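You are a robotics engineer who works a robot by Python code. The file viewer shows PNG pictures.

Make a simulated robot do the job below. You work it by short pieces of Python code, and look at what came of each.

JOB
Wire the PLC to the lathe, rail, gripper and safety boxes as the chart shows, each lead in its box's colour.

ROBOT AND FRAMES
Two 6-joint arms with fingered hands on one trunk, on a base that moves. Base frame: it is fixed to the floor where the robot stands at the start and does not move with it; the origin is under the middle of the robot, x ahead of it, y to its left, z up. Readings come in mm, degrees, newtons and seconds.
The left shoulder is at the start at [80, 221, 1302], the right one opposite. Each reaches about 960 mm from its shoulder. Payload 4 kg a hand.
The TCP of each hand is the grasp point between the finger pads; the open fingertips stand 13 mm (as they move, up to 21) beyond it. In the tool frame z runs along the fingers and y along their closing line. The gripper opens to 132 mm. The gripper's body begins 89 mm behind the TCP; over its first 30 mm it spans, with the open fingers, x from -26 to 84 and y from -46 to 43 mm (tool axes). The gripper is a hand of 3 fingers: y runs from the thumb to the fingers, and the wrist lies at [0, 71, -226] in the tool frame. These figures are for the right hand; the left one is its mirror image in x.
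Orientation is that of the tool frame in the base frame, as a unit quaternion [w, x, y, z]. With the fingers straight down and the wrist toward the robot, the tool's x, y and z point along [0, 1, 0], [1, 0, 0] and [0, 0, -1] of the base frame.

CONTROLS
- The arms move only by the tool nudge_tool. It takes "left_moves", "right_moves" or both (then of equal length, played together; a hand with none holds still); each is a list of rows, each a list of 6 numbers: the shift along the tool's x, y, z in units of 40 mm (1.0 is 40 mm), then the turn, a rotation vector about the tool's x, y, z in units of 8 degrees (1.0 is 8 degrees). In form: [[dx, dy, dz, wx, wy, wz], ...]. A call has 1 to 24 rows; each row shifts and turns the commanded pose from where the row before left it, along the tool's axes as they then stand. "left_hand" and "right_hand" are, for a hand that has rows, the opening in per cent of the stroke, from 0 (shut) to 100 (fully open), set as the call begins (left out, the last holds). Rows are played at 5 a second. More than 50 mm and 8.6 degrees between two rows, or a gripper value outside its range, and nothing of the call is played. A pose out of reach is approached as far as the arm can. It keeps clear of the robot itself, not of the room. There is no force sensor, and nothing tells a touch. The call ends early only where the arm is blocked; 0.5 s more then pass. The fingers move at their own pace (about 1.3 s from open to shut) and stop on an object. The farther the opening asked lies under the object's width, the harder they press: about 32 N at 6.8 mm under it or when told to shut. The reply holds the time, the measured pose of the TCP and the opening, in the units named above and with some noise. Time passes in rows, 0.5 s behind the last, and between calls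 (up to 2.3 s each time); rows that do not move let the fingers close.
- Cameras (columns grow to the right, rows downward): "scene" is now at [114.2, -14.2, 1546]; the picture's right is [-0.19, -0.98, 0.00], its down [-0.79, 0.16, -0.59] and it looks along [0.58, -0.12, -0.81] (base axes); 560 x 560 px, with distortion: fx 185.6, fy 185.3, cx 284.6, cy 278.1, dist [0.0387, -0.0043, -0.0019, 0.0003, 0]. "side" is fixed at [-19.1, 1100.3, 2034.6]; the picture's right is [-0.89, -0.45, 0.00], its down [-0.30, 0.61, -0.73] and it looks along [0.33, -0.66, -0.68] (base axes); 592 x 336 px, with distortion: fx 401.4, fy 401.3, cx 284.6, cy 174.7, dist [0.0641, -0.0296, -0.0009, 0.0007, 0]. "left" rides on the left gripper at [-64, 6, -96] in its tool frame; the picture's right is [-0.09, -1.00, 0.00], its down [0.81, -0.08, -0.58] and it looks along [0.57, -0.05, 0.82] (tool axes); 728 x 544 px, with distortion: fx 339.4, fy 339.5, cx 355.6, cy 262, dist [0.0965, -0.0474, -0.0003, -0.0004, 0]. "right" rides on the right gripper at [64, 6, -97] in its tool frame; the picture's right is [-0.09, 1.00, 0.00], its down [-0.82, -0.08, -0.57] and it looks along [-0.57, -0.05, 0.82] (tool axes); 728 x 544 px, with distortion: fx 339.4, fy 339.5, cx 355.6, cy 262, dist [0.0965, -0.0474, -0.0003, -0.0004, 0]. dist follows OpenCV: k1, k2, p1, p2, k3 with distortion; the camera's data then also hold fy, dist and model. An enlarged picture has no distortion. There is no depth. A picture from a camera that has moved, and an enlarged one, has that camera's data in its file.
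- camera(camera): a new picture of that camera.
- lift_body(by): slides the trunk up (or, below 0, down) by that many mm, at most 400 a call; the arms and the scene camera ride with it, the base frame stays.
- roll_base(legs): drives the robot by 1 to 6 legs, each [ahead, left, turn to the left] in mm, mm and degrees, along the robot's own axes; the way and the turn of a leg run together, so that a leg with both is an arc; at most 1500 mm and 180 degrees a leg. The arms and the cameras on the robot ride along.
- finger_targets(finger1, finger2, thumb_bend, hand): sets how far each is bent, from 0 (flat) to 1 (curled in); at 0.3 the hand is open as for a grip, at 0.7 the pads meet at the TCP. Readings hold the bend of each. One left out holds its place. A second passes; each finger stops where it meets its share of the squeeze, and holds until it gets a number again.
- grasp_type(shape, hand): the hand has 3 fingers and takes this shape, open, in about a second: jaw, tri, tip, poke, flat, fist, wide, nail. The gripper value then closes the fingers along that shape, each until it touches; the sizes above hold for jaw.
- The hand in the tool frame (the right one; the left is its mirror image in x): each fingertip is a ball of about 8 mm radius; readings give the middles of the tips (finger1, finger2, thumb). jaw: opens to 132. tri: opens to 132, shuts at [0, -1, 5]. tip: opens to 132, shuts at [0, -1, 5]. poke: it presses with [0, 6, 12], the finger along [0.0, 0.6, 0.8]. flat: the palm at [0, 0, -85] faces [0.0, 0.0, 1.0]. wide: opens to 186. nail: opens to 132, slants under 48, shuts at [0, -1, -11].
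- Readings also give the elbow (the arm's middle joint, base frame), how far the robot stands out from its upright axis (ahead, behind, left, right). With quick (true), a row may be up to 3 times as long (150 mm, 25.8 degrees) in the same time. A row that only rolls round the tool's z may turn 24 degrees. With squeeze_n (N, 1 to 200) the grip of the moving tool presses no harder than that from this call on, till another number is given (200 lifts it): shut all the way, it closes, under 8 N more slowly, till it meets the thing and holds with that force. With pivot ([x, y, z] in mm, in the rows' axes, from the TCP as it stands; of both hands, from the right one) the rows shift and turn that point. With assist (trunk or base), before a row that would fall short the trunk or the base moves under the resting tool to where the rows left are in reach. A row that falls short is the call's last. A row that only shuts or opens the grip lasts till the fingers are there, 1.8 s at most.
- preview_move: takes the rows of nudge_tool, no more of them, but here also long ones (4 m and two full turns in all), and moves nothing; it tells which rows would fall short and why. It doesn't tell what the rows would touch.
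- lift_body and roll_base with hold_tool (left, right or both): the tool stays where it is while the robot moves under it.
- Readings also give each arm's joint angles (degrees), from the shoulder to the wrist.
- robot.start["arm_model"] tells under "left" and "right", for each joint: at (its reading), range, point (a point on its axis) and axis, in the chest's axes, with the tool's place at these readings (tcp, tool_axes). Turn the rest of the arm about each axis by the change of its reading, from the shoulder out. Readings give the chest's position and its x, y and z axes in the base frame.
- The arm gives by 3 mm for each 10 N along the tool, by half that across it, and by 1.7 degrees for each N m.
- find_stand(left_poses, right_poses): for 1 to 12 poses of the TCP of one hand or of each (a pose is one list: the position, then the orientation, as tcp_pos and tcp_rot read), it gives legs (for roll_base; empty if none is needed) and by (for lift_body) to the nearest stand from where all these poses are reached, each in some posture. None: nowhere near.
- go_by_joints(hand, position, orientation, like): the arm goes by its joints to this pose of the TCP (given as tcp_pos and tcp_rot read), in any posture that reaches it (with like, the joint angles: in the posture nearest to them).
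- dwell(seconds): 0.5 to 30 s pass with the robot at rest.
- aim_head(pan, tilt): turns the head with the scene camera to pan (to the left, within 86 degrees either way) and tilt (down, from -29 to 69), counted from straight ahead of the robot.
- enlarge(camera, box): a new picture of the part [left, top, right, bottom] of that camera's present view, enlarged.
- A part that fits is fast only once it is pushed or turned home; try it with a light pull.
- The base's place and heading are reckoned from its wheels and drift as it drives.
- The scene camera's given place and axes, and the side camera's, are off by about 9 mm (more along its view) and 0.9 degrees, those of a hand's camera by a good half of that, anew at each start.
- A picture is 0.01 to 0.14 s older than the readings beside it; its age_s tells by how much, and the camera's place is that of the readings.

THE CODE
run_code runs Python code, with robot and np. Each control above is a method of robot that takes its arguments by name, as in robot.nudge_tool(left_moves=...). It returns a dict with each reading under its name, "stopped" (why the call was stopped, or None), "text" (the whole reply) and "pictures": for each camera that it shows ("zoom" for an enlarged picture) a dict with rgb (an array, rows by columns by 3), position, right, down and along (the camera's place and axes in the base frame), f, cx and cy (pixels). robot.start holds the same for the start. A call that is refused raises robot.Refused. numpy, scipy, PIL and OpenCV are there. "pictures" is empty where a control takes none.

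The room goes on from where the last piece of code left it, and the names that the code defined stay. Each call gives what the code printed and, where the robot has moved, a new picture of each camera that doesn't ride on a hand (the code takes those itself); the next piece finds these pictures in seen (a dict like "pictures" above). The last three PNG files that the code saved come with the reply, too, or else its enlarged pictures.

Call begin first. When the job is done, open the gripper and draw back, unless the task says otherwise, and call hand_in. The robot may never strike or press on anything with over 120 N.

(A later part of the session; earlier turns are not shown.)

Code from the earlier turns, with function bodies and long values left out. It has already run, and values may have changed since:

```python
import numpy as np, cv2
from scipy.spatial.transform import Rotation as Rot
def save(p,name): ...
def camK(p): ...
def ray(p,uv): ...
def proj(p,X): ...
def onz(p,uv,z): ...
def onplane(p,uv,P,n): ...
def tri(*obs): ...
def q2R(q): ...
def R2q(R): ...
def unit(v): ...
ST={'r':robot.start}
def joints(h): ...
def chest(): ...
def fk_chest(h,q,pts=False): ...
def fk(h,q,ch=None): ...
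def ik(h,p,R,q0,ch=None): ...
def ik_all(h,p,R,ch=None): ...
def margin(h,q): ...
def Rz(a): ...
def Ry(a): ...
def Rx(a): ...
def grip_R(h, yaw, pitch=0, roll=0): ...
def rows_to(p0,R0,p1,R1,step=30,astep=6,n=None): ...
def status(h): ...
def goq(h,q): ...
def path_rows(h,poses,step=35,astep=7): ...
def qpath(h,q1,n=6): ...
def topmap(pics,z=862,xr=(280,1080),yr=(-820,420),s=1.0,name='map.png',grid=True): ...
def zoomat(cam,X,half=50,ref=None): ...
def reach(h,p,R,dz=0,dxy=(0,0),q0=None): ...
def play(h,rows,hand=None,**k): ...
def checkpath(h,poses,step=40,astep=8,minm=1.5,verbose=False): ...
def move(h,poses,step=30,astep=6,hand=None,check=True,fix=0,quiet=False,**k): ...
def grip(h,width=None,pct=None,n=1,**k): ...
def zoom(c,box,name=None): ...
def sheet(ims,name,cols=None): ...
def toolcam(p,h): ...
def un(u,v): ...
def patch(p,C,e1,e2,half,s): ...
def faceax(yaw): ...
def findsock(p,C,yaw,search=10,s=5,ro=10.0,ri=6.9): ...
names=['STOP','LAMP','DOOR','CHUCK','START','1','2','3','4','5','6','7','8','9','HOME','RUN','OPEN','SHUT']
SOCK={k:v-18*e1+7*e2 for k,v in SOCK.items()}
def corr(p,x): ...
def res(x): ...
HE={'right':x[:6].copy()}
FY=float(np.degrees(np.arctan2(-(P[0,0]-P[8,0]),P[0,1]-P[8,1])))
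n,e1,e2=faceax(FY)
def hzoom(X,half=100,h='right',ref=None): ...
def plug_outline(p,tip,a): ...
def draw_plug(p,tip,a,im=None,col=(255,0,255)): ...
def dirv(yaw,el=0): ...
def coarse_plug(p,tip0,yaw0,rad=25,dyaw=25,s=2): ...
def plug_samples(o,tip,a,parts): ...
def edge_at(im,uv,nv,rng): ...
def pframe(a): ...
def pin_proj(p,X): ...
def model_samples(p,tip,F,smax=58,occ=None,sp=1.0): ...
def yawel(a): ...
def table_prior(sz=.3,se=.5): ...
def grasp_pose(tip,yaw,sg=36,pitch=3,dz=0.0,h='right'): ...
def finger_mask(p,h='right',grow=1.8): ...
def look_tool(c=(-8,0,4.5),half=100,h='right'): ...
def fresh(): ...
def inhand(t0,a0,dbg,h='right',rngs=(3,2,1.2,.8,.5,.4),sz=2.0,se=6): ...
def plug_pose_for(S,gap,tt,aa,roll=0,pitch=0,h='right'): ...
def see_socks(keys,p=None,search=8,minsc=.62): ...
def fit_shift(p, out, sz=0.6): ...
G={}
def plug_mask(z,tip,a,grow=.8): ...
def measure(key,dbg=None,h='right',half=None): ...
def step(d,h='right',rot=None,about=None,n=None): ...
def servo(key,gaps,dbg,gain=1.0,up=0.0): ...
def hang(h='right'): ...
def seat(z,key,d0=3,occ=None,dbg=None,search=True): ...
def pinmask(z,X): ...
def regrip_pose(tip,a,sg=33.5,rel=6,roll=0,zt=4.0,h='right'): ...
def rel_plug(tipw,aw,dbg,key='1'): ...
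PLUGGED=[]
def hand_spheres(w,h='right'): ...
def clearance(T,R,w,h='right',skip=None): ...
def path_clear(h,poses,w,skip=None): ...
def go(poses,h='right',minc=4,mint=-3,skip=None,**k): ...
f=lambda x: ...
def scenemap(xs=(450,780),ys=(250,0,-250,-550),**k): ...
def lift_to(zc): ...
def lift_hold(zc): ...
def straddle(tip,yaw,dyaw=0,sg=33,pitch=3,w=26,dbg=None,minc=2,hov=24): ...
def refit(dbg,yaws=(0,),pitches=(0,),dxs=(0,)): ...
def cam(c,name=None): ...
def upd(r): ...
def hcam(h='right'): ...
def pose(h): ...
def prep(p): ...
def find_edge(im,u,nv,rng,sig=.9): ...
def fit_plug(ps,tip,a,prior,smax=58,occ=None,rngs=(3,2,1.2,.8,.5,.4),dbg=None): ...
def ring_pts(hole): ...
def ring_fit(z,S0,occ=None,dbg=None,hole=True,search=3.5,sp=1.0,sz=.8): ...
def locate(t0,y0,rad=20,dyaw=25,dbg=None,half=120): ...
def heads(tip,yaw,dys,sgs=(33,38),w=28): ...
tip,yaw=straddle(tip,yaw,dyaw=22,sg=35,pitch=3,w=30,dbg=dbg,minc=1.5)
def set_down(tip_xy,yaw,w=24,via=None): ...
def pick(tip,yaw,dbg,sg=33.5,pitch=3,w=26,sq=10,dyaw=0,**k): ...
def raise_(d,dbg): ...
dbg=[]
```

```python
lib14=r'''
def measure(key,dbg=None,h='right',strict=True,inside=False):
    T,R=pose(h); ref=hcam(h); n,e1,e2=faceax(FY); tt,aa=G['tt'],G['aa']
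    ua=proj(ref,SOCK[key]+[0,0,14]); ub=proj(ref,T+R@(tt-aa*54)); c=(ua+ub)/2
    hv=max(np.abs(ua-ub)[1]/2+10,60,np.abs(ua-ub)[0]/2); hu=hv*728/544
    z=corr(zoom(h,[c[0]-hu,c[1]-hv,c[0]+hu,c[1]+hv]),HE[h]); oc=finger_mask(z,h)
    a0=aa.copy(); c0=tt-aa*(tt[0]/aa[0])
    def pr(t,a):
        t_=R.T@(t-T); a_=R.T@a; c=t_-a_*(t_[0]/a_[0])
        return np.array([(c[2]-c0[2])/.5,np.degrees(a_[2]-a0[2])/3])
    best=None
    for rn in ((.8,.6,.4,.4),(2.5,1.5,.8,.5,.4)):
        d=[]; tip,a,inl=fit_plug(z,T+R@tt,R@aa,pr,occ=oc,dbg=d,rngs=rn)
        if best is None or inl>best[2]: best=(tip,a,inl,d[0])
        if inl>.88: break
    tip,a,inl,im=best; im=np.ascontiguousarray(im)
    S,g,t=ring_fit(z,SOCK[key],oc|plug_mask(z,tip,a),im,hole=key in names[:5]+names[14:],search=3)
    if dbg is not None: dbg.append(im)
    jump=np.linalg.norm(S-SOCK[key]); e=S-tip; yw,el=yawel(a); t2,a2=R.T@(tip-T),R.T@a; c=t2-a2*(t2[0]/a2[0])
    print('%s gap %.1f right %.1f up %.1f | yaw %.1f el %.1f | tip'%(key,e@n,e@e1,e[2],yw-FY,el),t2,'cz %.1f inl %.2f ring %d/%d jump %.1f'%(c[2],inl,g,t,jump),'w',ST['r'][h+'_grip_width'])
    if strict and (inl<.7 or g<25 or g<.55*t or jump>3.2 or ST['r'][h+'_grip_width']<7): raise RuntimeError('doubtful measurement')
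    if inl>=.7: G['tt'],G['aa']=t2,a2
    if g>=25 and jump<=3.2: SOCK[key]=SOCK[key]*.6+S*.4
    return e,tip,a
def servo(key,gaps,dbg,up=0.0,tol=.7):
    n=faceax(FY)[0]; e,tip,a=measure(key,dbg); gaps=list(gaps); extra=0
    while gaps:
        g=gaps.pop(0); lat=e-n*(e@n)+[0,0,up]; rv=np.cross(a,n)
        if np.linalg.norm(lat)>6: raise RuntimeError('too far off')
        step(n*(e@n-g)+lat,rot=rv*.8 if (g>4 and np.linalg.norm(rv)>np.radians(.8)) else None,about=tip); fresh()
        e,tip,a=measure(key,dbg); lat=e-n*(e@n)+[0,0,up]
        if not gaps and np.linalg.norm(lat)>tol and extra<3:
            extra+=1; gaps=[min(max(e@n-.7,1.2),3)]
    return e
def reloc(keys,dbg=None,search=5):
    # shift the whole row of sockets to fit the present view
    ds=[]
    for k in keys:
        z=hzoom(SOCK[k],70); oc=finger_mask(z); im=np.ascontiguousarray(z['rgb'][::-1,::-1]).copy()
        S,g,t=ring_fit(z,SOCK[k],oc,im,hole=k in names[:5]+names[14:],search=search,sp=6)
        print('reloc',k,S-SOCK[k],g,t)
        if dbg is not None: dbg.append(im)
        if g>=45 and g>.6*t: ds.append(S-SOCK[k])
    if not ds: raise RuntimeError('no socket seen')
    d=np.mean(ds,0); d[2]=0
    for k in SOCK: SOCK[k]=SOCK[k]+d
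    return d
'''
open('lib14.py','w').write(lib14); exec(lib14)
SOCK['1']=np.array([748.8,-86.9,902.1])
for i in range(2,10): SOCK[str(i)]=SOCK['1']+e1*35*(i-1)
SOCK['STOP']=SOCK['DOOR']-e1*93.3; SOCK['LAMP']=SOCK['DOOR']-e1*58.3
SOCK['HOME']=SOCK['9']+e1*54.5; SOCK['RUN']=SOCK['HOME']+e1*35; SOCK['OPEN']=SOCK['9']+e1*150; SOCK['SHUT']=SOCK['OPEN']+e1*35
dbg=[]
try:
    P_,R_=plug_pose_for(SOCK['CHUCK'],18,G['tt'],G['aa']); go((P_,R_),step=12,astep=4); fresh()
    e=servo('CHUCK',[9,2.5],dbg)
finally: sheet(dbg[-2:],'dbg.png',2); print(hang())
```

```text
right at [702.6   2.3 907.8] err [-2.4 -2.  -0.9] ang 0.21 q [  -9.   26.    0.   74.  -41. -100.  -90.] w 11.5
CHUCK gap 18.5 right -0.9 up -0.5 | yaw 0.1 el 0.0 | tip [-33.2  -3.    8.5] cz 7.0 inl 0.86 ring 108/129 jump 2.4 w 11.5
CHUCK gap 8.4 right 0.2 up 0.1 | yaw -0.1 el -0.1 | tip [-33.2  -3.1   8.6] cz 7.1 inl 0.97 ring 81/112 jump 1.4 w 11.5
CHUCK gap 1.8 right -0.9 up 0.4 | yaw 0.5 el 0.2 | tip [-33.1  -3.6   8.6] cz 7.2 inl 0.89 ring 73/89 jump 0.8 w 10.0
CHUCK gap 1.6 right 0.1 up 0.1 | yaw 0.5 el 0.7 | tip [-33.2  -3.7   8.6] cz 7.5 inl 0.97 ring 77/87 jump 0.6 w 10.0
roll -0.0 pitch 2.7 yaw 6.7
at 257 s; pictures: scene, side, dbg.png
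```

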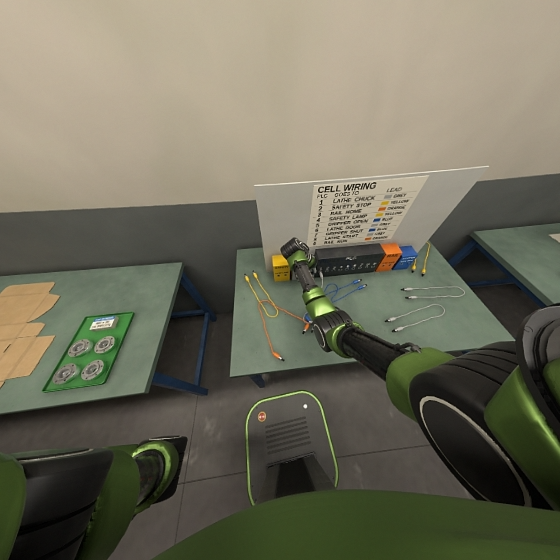

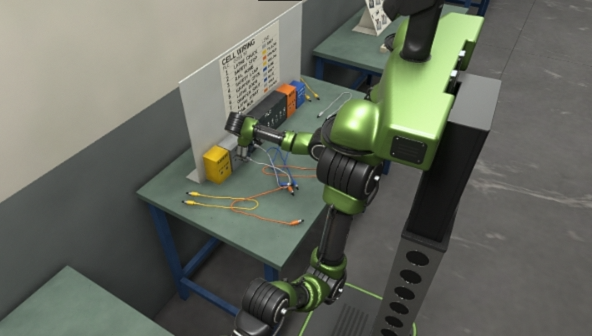

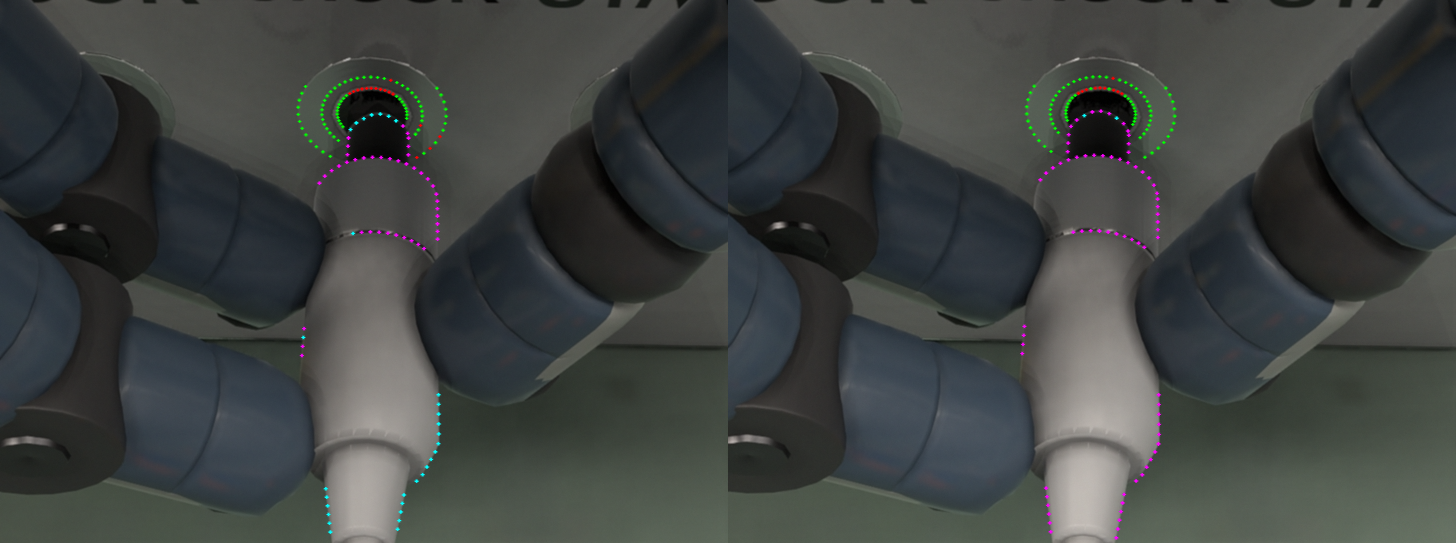

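```python
lib15=r'''
def measure_in(key,dbg=None,guess=None,held=True,wide=False,quiet=False):
    T,R=pose('right'); n,e1,e2=faceax(FY)
    if guess is None: t0,a0=T+R@G['tt'],R@G['aa']
    else: t0,a0=guess
    ref=hcam(); ua=proj(ref,SOCK[key]+[0,0,16]); ub=proj(ref,t0-a0*56); c=(ua+ub)/2
    hv=max(np.abs(ua-ub)[1]/2+10,60,np.abs(ua-ub)[0]/2); hu=hv*728/544
    z=corr(zoom('right',[c[0]-hu,c[1]-hv,c[0]+hu,c[1]+hv]),HE['right']); oc=finger_mask(z)
    S,g,t=ring_fit(z,SOCK[key],oc|plug_mask(z,t0,a0,1.2),None,hole=False,search=1.75,sp=.7,sz=.6)
    if g<10 or np.linalg.norm(S-SOCK[key])>2.8: S=SOCK[key].copy(); g=-g
    d0=np.dot(t0-SOCK[key],n); best=None; pm=pinmask(z,S)
    def pr(t,a):
        m=t-a*np.dot(t-S,n)/np.dot(a,n)-S
        return np.array([m@e1/.15,m[2]/.15,np.degrees(a[2]-a0[2])/4])
    for dd in ((0,-1.5,1.5) if not wide else (0,-1.5,1.5,-3,3)):
        for de in ((0,) if not wide else (0,-3,3)):
            a1=unit(a0+[0,0,np.radians(de)]); d=[]
            tip,a,inl=fit_plug(z,S+a1*(d0+dd),a1,pr,occ=oc|pm,dbg=d,rngs=(1.5,.9,.5,.4))
            if best is None or inl>best[2]: best=(tip,a,inl,d[0])
        if best[2]>.9: break
    tip,a,inl,im=best; im=np.ascontiguousarray(im); H,W=im.shape[:2]
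    for u in pin_proj(z,S+ring_pts(False)[0][:36]): cv2.circle(im,(int((W-1-u[0])*16),int((H-1-u[1])*16)),14,(0,255,0),-1,cv2.LINE_AA,4)
    if dbg is not None: dbg.append(im)
    dep=np.dot(tip-S,n); yw,el=yawel(a); t2,a2=R.T@(tip-T),R.T@a; c=t2-a2*(t2[0]/a2[0])
    if not quiet: print('%s depth %.1f yaw %.1f el %.1f | tip'%(key,dep,yw-FY,el),t2,'cy %.1f cz %.1f inl %.2f ring %d | tcp-face %.1f'%(c[1],c[2],inl,g,(S-T)@n),'w',ST['r']['right_grip_width'],hang())
    if inl>.65: G['tt'],G['aa']=t2,a2
    return dict(dep=dep,tip=tip,a=a,S=S,inl=inl,c=c,tf=(S-T)@n,g=g)
'''
open('lib15.py','w').write(lib15); exec(lib15)
dbg=[]
for d in (4,2.5,2):
    step(n*d,n=2); m=measure_in('CHUCK',dbg)
    if m['dep']>5 or m['inl']<.65: break
sheet(dbg,'dbg.png',2)
```

```text
CHUCK depth 1.8 yaw 0.8 el 3.1 | tip [-33.   -3.6   7.3] cy -0.3 cz 7.6 inl 0.95 ring 51 | tcp-face 31.7 w 9.7 roll 0.1 pitch 2.6 yaw 6.6
CHUCK depth 2.8 yaw 0.1 el 2.7 | tip [-33.4  -4.2   8.5] cy -0.4 cz 8.6 inl 0.93 ring 39 | tcp-face 31.2 w 9.6 roll -0.0 pitch 2.5 yaw 6.6
CHUCK depth 5.0 yaw 0.0 el 3.1 | tip [-33.1  -4.1   7.8] cy -0.4 cz 8.2 inl 0.98 ring 31 | tcp-face 28.6 w 9.6 roll 0.0 pitch 2.4 yaw 6.6
at 259 s; pictures: scene, side, dbg.png
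```

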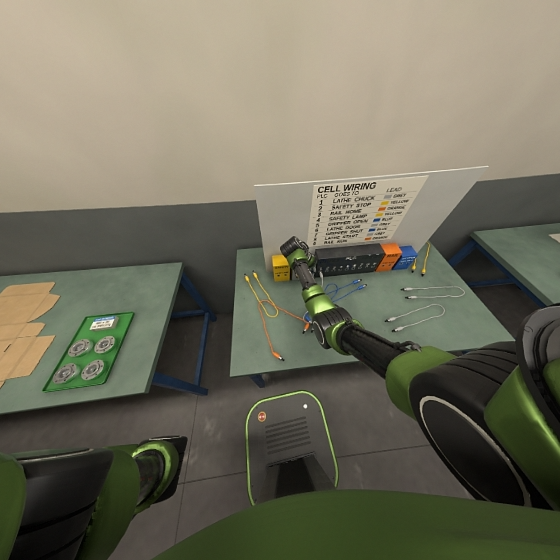

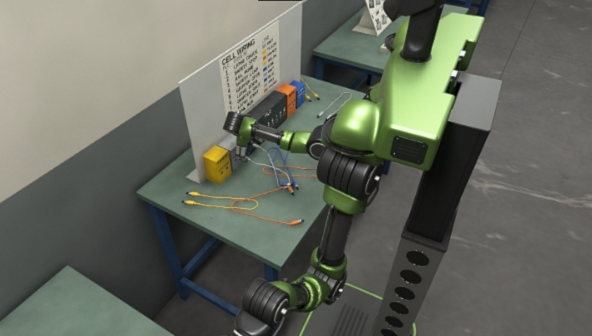

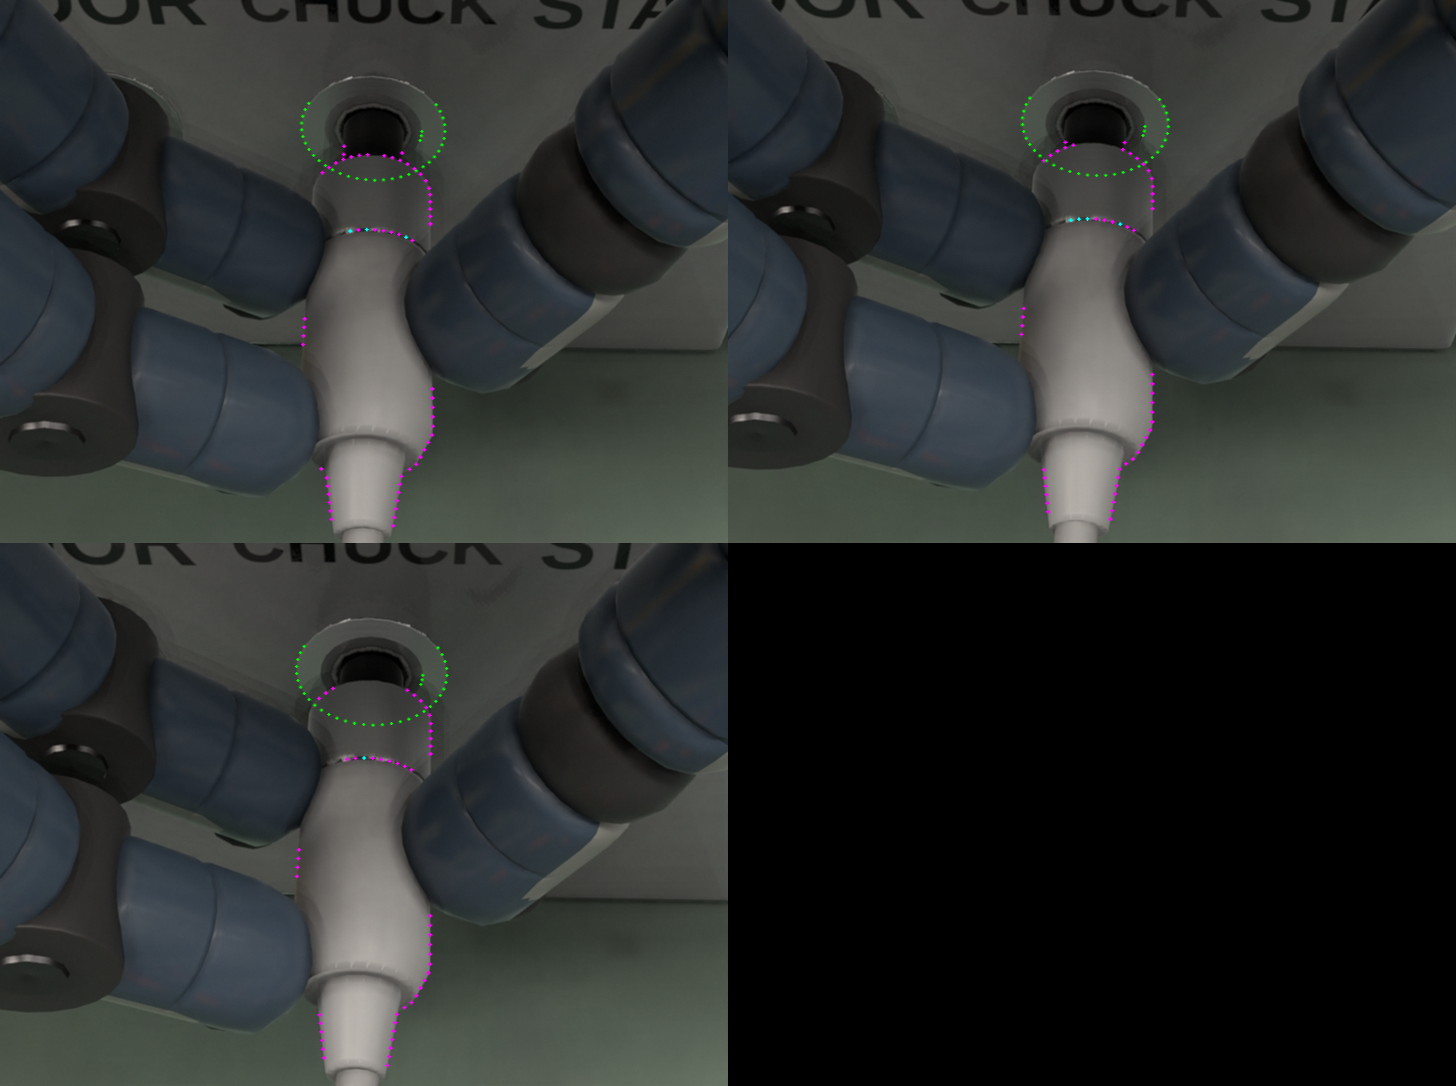

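```python
lib16=r'''
def regrip(key,m,dbg,roll=0,w=23,sg=34,rel=6,zt=3.3,sq=15):
    n,e1,e2=faceax(FY)
    step(-n*1.0); grip('right',w)
    a0=dirv(yawel(m['a'])[0],5); m=measure_in(key,dbg,guess=(SOCK[key]+a0*m['dep'],a0),wide=True)
    if m['inl']<.7 or m['dep']<2.5: raise RuntimeError('plug not where expected')
    for i in range(3):
        T,R=pose('right'); Pg,Rg=regrip_pose(m['tip'],m['a'],sg,rel,roll,zt)
        dt=R.T@(Pg-T); ang=np.degrees(Rot.from_matrix(R.T@Rg).magnitude())
        if i and abs(dt[0])<1.1 and abs(dt[1])<1.3 and abs(dt[2])<.9 and ang<1.5: break
        play('right',rows_to(T,R,Pg,Rg,3,3))
        m=measure_in(key,None,guess=(SOCK[key]+m['tip']-m['S'],m['a']))
        if m['inl']<.7: raise RuntimeError('lost the plug')
    grip('right',pct=0,squeeze_n=sq); fresh(); m=measure_in(key,dbg,guess=(SOCK[key]+m['tip']-m['S'],m['a']))
    if m['inl']<.6 or ST['r']['right_grip_width']<7: raise RuntimeError('doubtful regrip')
    rv=np.cross(m['a'],n)
    if np.linalg.norm(rv)>np.radians(1):
        step(np.zeros(3),rot=rv*.9,about=m['S'],n=3); m=measure_in(key,dbg)
    return m
'''
open('lib16.py','w').write(lib16); exec(lib16)
dbg=[]
try: m=regrip('CHUCK',m,dbg)
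finally: sheet(dbg,'dbg.png',2)
```

```text
right w 24.8 bend [0.63, 0.64, 0.62] tips [[12.6, 19.5, 5.6], [-11.9, 19.1, 5.2], [0.4, -20.9, 4.1]]
CHUCK depth 4.4 yaw 0.4 el 1.7 | tip [-31.7  -4.1   8.5] cy -0.6 cz 8.0 inl 0.92 ring 33 | tcp-face 28.0 w 24.8 roll -0.0 pitch 2.7 yaw 6.7
CHUCK depth 4.3 yaw 0.1 el 2.5 | tip [-34.6  -0.5   7.1] cy -0.2 cz 4.0 inl 0.89 ring 27 | tcp-face 30.9 w 24.6 roll 0.5 pitch 7.7 yaw 0.5
right w 12.8 bend [0.67, 0.68, 0.66] tips [[12.2, 12.4, 4.4], [-11.4, 13.3, 5.1], [0.7, -14.9, 3.8]]
CHUCK depth 4.7 yaw 0.6 el 3.3 | tip [-34.8  -0.4   6.7] cy -0.5 cz 4.0 inl 0.84 ring 28 | tcp-face 30.7 w 12.8 roll 0.5 pitch 7.6 yaw 0.5
CHUCK depth 5.3 yaw -0.6 el 1.8 | tip [-35.   -0.8   6. ] cy -0.5 cz 4.0 inl 0.94 ring 29 | tcp-face 30.1 w 12.8 roll 0.3 pitch 5.1 yaw -0.1
at 265 s; pictures: scene, side, dbg.png
```

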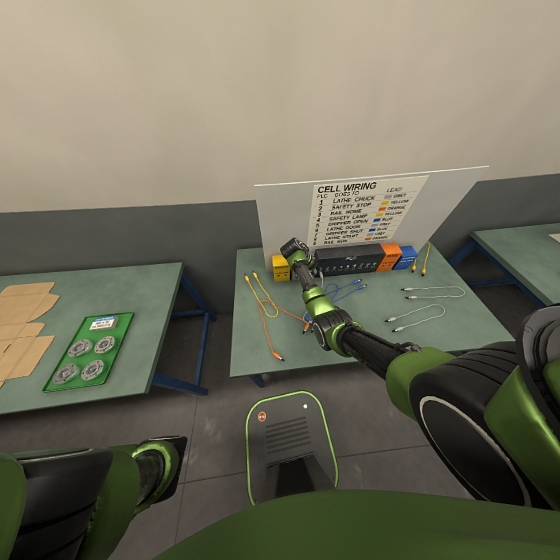

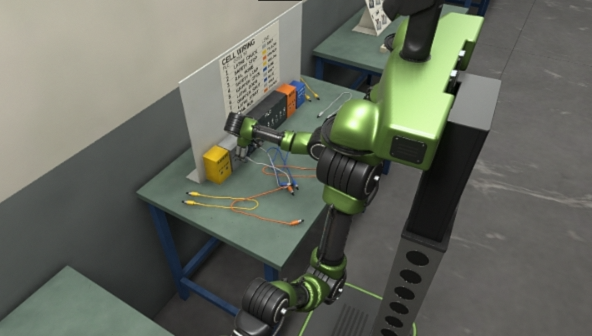

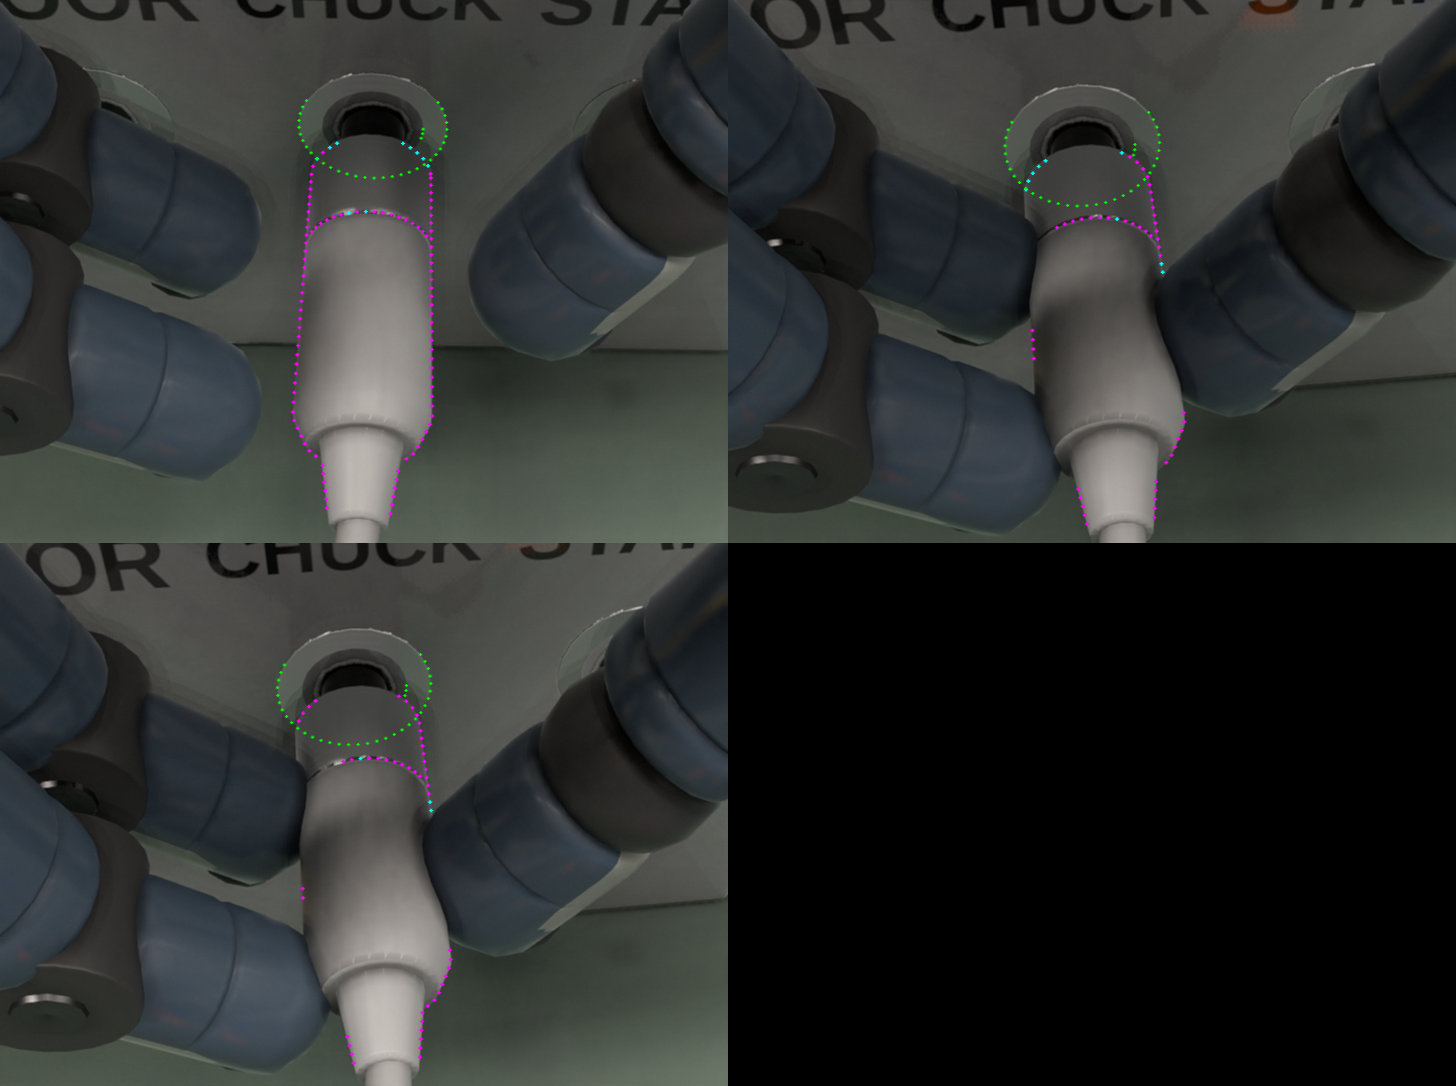

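```python
lib17=r'''
def push_home(key,m,dbg,maxlag=9.5):
    n=faceax(FY)[0]; tf0=m['tf']; d0=m['dep']; cmd=0; tt,aa=G['tt'].copy(),G['aa'].copy(); home=0
    while True:
        dd=3 if not home else 2
        step(n*dd,n=2); cmd+=dd; G['tt'],G['aa']=tt,aa
        m=measure_in(key,dbg); adv=tf0-m['tf']; lag=cmd-adv
        print('   cmd',cmd,'adv %.1f lag %.1f -> depth by hand %.1f'%(adv,lag,d0+adv))
        if ST['r']['right_grip_width']<7: print('grip lost'); break
        if home: break
        if d0+adv>11.2: home=1
        if lag>maxlag: print('lag limit'); break
    return lag
def release(lag,w=24,roll=0,dbg=None,key=None):
    n,e1,e2=faceax(FY)
    step(-n*max(lag-1,0),n=3); grip('right',w)
    T,R=pose('right'); go([(T-n*3-R[:,2]*8,R),(T-n*10-R[:,2]*30,R)],step=8,minc=-3,skip=key,quiet=True); fresh()
    if key not in PLUGGED: PLUGGED.append(key)
    z=hzoom(SOCK[key]-n*20,80)
    if dbg is not None: dbg.append(z['rgb'][::-1,::-1])
    return z
'''
open('lib17.py','w').write(lib17); exec(lib17)
dbg=[]
try: lag=push_home('CHUCK',m,dbg)
finally: sheet(dbg[-4:],'dbg.png',2)
```

```text
CHUCK depth 5.6 yaw -0.1 el 0.8 | tip [-34.1  -0.4   5.6] cy -0.4 cz 3.2 inl 0.91 ring 23 | tcp-face 28.9 w 12.9 roll 0.2 pitch 4.8 yaw -0.1
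   cmd 3 adv 1.2 lag 1.8 -> depth by hand 6.5
CHUCK depth 6.6 yaw -0.7 el 1.8 | tip [-34.2  -0.7   5.5] cy -0.4 cz 3.7 inl 0.98 ring 20 | tcp-face 27.9 w 12.9 roll 0.2 pitch 4.7 yaw -0.1
   cmd 6 adv 2.2 lag 3.8 -> depth by hand 7.5
CHUCK depth 8.2 yaw -0.3 el 3.0 | tip [-34.3  -0.6   5.3] cy -0.5 cz 4.3 inl 1.00 ring 12 | tcp-face 26.4 w 13.3 roll 0.2 pitch 4.6 yaw -0.1
   cmd 9 adv 3.7 lag 5.3 -> depth by hand 9.0
CHUCK depth 12.3 yaw -1.3 el 4.3 | tip [-34.5  -1.4   4.2] cy -0.8 cz 4.1 inl 0.67 ring -8 | tcp-face 22.4 w 13.3 roll 0.3 pitch 4.6 yaw -0.2
   cmd 12 adv 7.7 lag 4.3 -> depth by hand 13.0
CHUCK depth 11.3 yaw -0.5 el 1.4 | tip [-33.   -0.8   4.5] cy -0.6 cz 2.7 inl 0.75 ring -6 | tcp-face 22.0 w 13.4 roll 0.3 pitch 4.5 yaw -0.2
   cmd 14 adv 8.1 lag 5.9 -> depth by hand 13.4
at 269 s; pictures: scene, side, dbg.png
```

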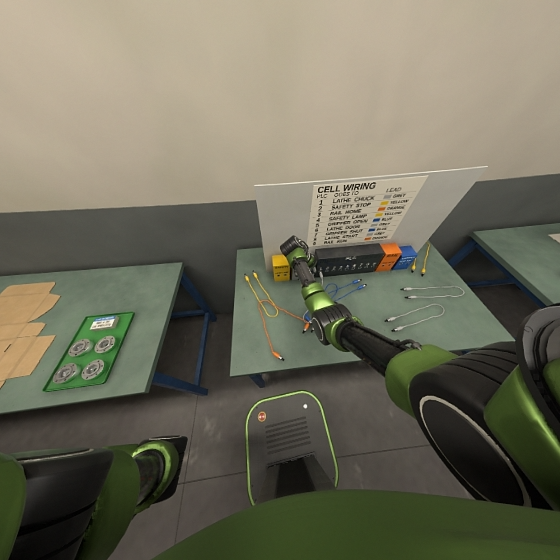

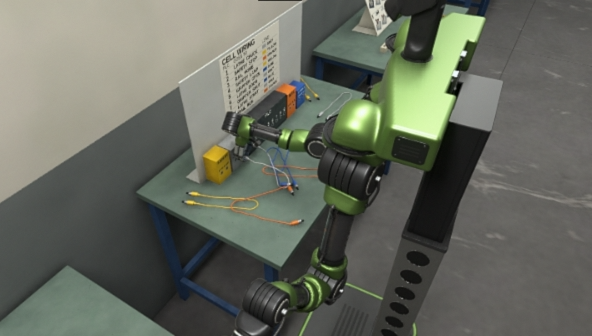

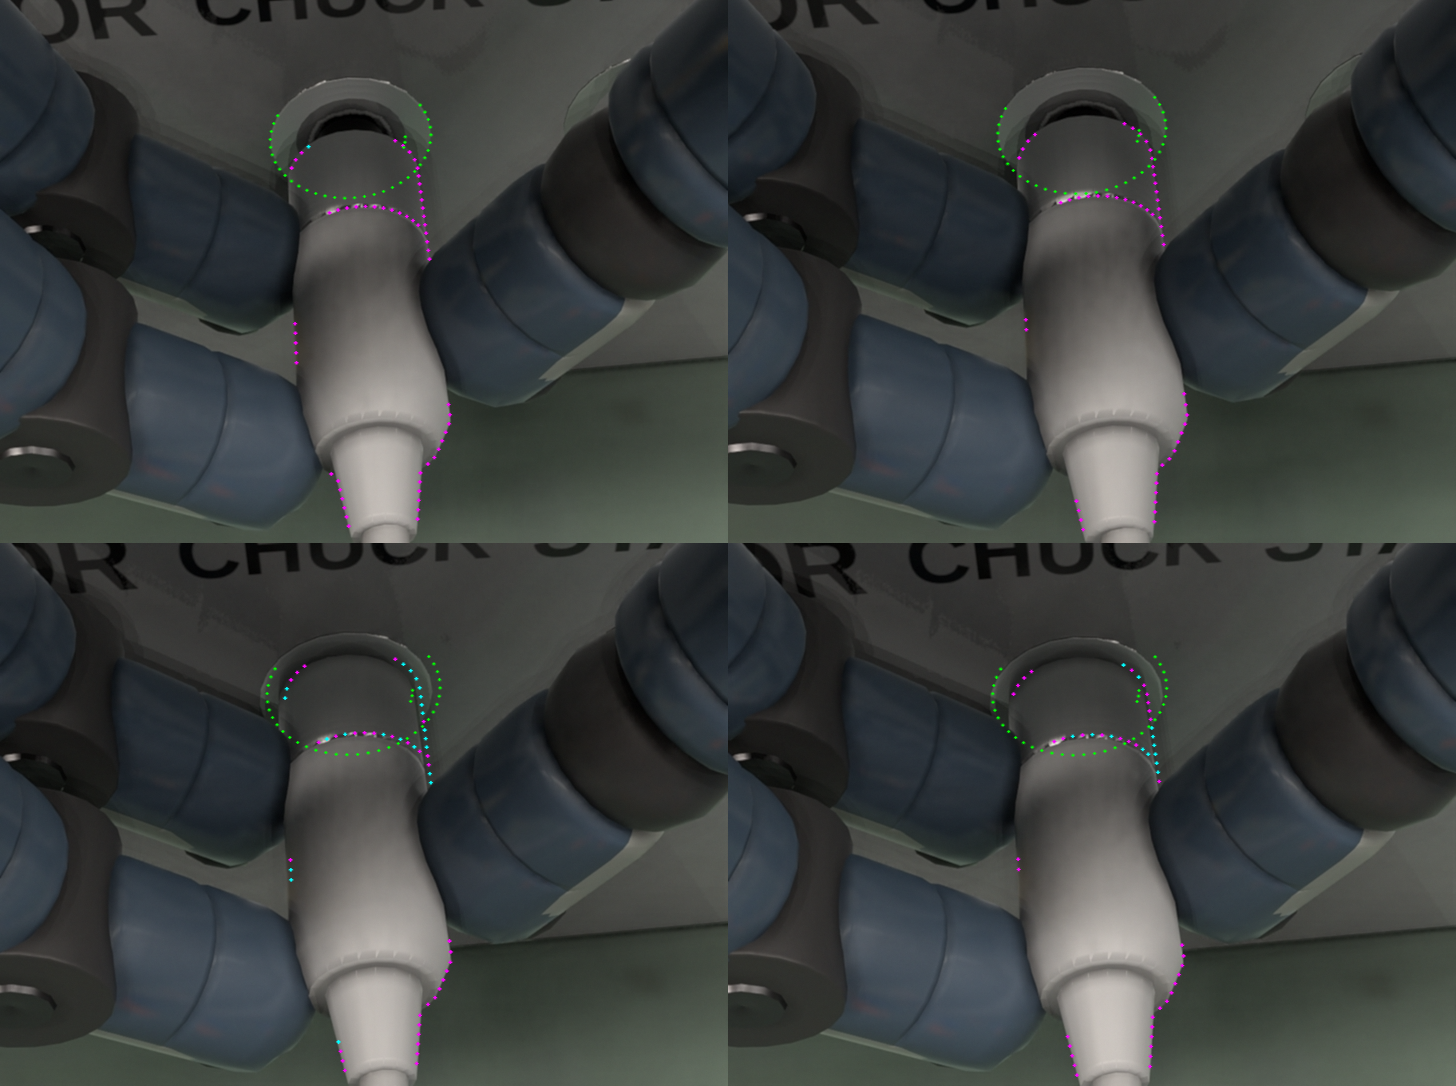

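```python
dbg=[]; tt,aa=G['tt'].copy(),G['aa'].copy()
step(-n*(lag+2.5),n=4); fresh(); m=measure_in('CHUCK',dbg)
step(n*2.5,n=1)
z=release(0,dbg=dbg,key='CHUCK')
go([(np.array([650,-20,1000.]),grip_R('right',5,8)),(np.array([520,-330,1100.]),grip_R('right',10,25))]); fresh()
sheet(dbg,'dbg.png',2); pics=scenemap()
```

```text
CHUCK depth 11.8 yaw 0.1 el 2.3 | tip [-34.9  -0.4   6.8] cy -0.6 cz 5.1 inl 0.72 ring -9 | tcp-face 23.6 w 13.4 roll 0.2 pitch 5.0 yaw -0.2
right w 23.5 bend [0.63, 0.63, 0.63] tips [[11.9, 20.3, 5.4], [-12.6, 19.6, 5.7], [0.1, -20.4, 4.5]]
right at [ 520.7 -328.9 1099.1] err [ 0.7  1.1 -0.9] ang 0.26 q [  46.   13.    0.  126.   -6.  -93. -139.] w 24.4
at 279 s; pictures: scene, side, dbg.png, map.png
```

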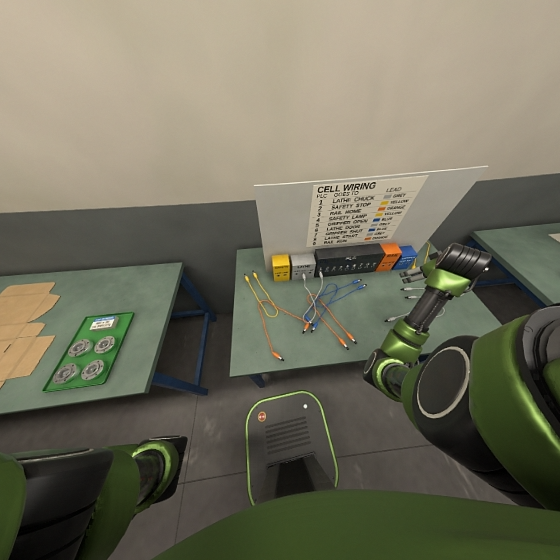

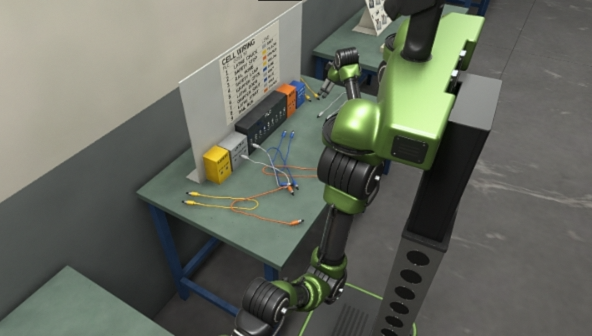

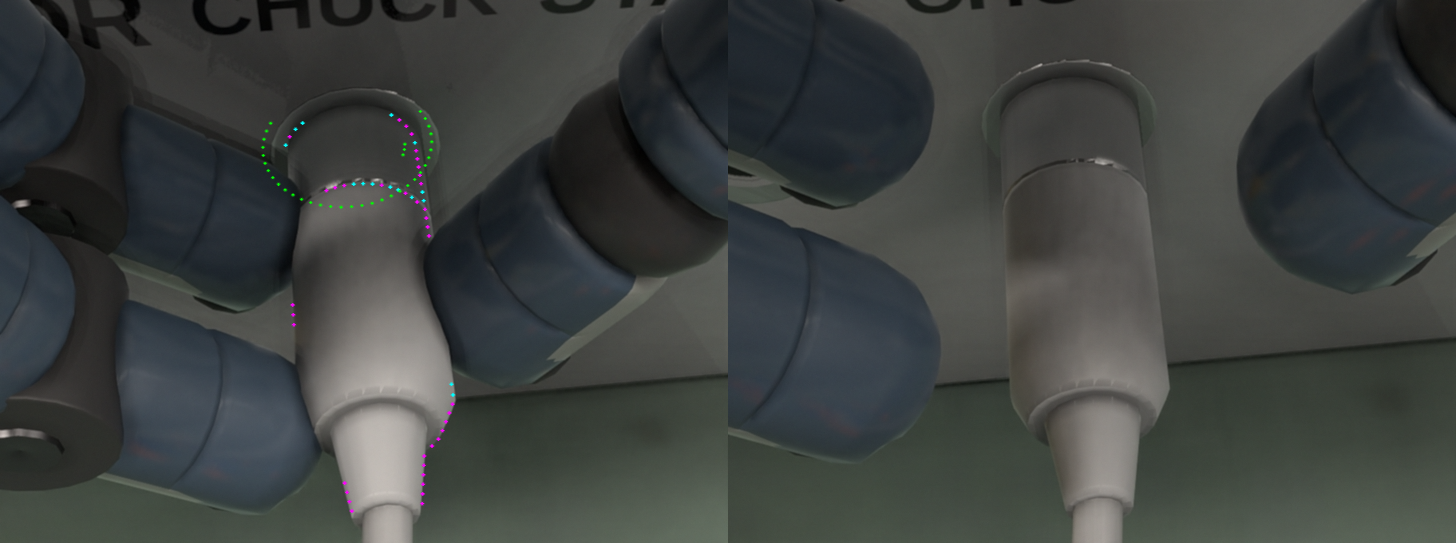

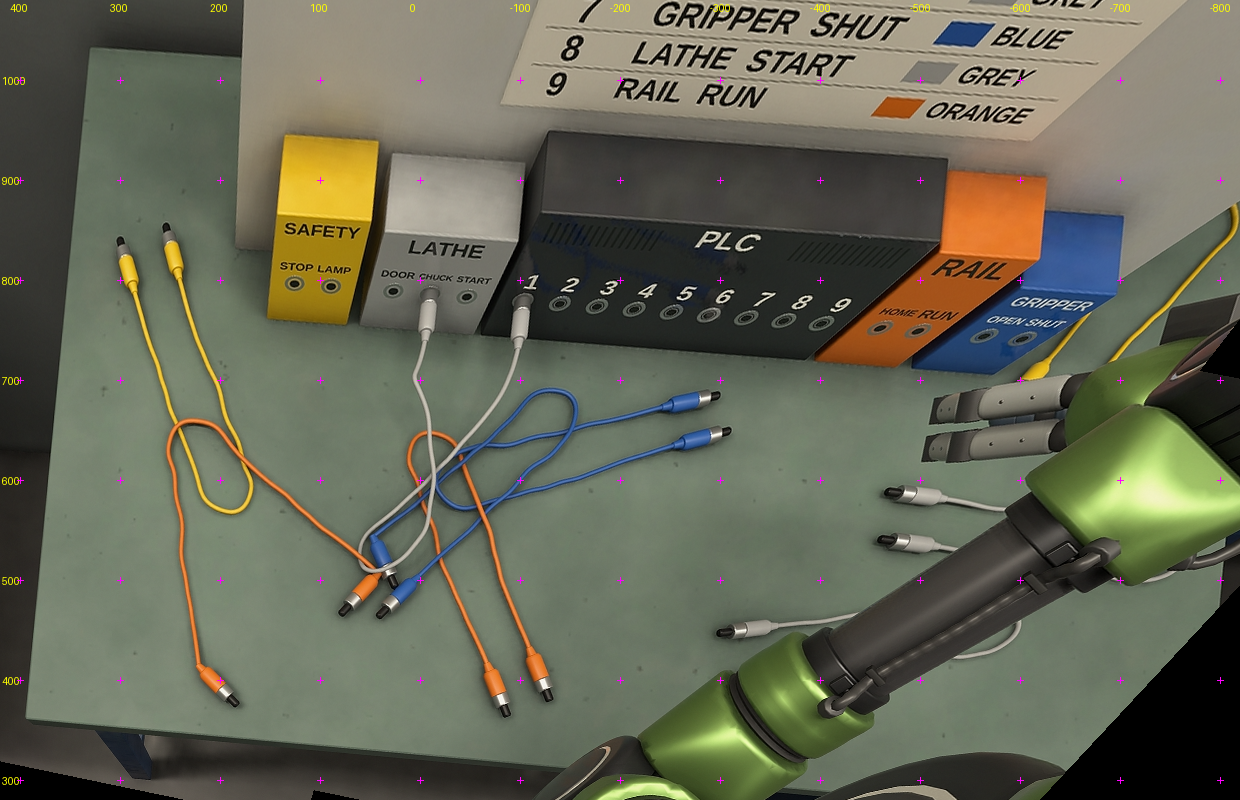

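```python
lift_to(1570)
go([(np.array([520,-100,1100.]),grip_R('right',20,10)),(np.array([500,40,985.]),grip_R('right',20,0))],hand=100); fresh()
p=hcam(); z=hzoom([525,35,860],130); z2=hzoom([600,-50,860],150)
sheet([p['rgb'][::-1,::-1],z['rgb'][::-1,::-1],z2['rgb'][::-1,::-1]],'dbg.png',2)
```

```text
right at [498.5  39.  986.6] err [-1.5 -1.   1.6] ang 0.59 q [-20.  -6.   0. 106. -41. -97. -96.] w 131.0
at 286 s; pictures: scene, side, dbg.png
```

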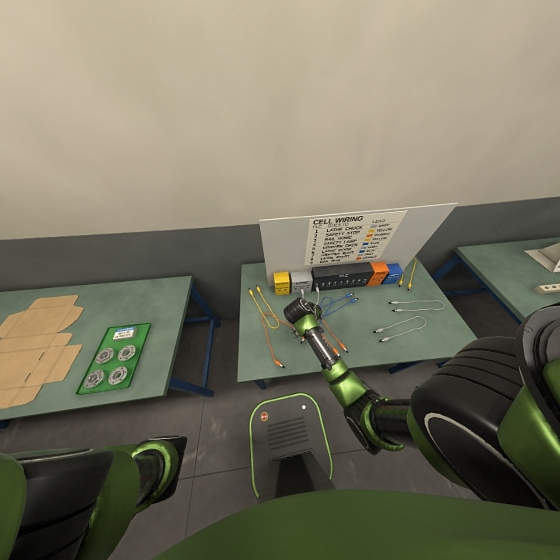

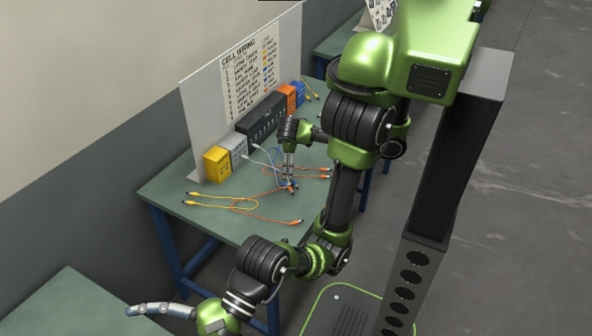

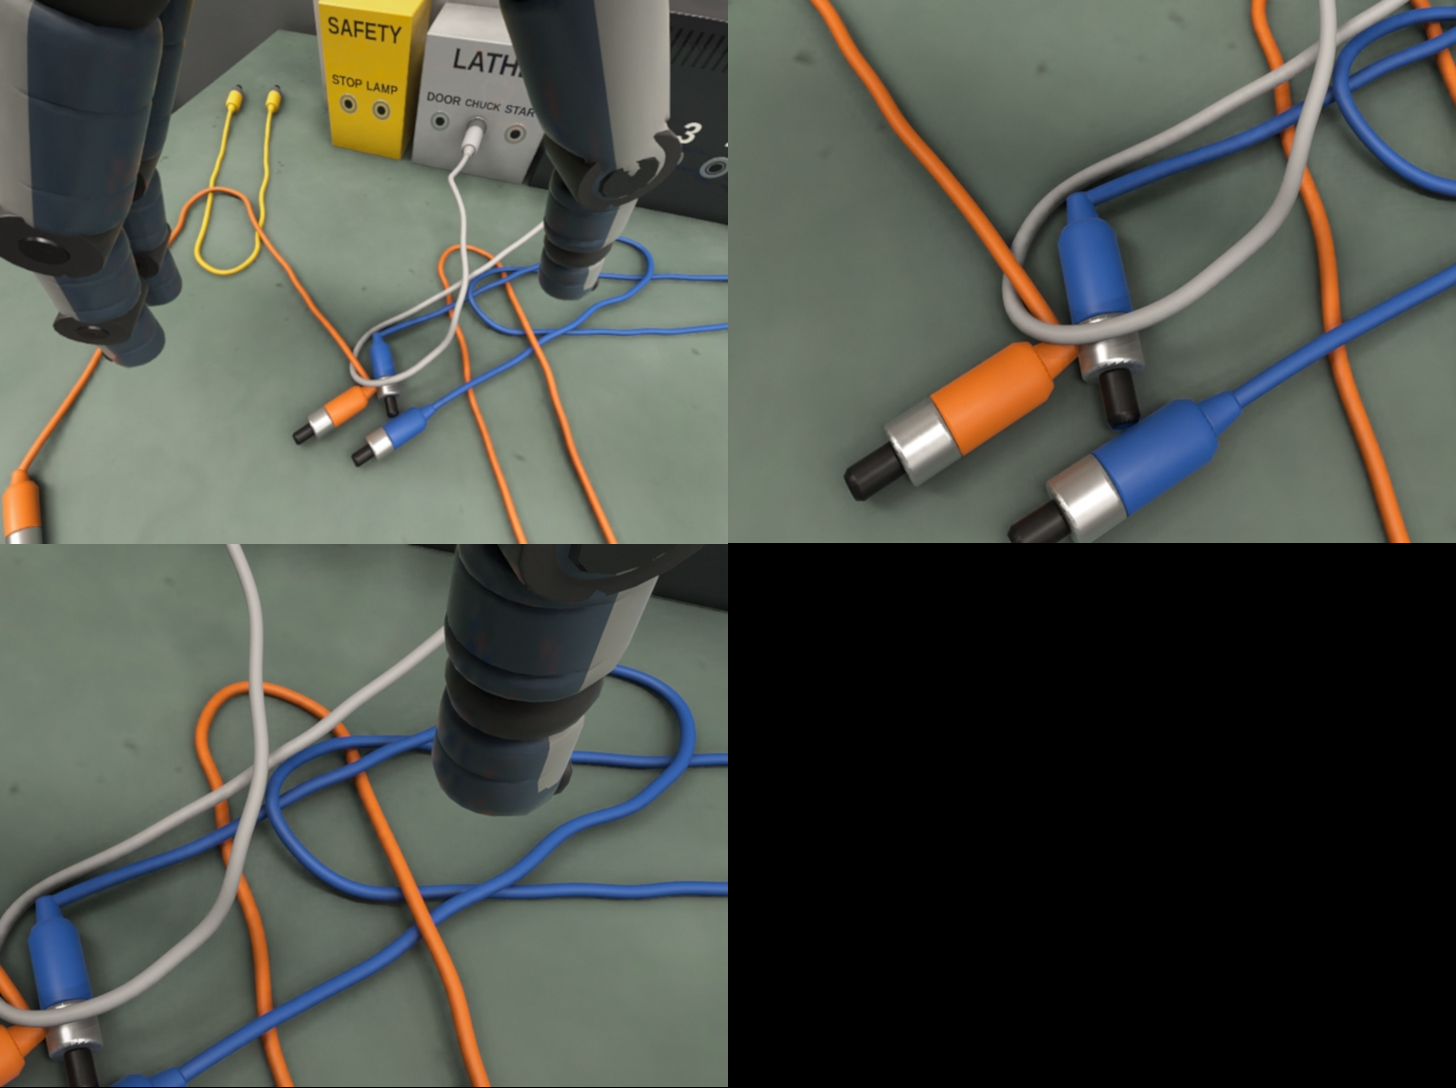

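```python
lib18=r'''
def view_over(xy,yaw,z=945,back=0,w=70):
    d=dirv(yaw); go((np.array([xy[0]-d[0]*back,xy[1]-d[1]*back,z]),grip_R('right',yaw,0)),hand=w/1.32,quiet=True); fresh()
def grab(tip,yaw,dbg,dyaw=0,sg=30,w=26,**k):
    tip,yaw=straddle(tip,yaw,dyaw=dyaw,sg=sg,pitch=0,w=w,dbg=None,**k)
    grip('right',pct=0,squeeze_n=10); fresh(); G['tt'],G['aa'],inl=inhand(G['tt'],G['aa'],dbg)
    if ST['r']['right_grip_width']<7: raise RuntimeError('doubtful grip')
    T,R=pose('right'); go((T+[0,0,30],R),step=8,mint=-5,minc=1,quiet=True)
    print('w',ST['r']['right_grip_width'])
def turn_path(T1,yaw1,pitch1=0,roll1=0,yaw0=None,pitch0=0,roll0=0,m=None):
    T0,R0=pose('right')
    if yaw0 is None: yaw0=hyaw()
    m=m or max(2,int(abs(yaw1-yaw0)/25)+1)
    return [(T0+(np.array(T1,float)-T0)*t,grip_R('right',yaw0+(yaw1-yaw0)*t,pitch0+(pitch1-pitch0)*t,roll0+(roll1-roll0)*t)) for t in np.linspace(0,1,m+1)[1:]]
def hyaw():
    R=pose('right')[1]; return float(np.degrees(np.arctan2(R[1,1],R[0,1]))-90)
'''
open('lib18.py','w').write(lib18); exec(lib18)
dbg=[]
try:
    view_over((396,203),41)
    tip,yaw=locate((374,184),-139,dbg=dbg)
    grab(tip,yaw,dbg,dyaw=180)
finally: sheet(dbg,'dbg.png',2); status('right')
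```

```text
plug [370.2 176.1 859.3] yaw -134.5 sc 1.98 inl 0.95 gap 397.5
hover fit [368.8 174.3 859.4] [-134.6    0.7] inl 0.99
down at [389.9 195.4 864.2] in hand: tip [30.1  0.2  5.1] axis at x=0 [0.2 5.5] yaw -0.0 pitch -0.8 inl 0.99
right w 8.9 bend [0.67, 0.66, 0.67] tips [[11.2, 12.9, 5.7], [-12.2, 14.5, 5.3], [0.8, -15.4, 5.0]]
in hand: tip [31.2 -0.7  5.1] axis at x=0 [-0.4  5.7] yaw -0.4 pitch -1.1 inl 0.80
w 11.7
right p [391.  196.8 892.8] q [-53.5  -8.7   0.   92.5 -39.4 -90.6 -79.9] w 11.7 stopped None t 295.8
at 296 s; pictures: scene, side, dbg.png
```

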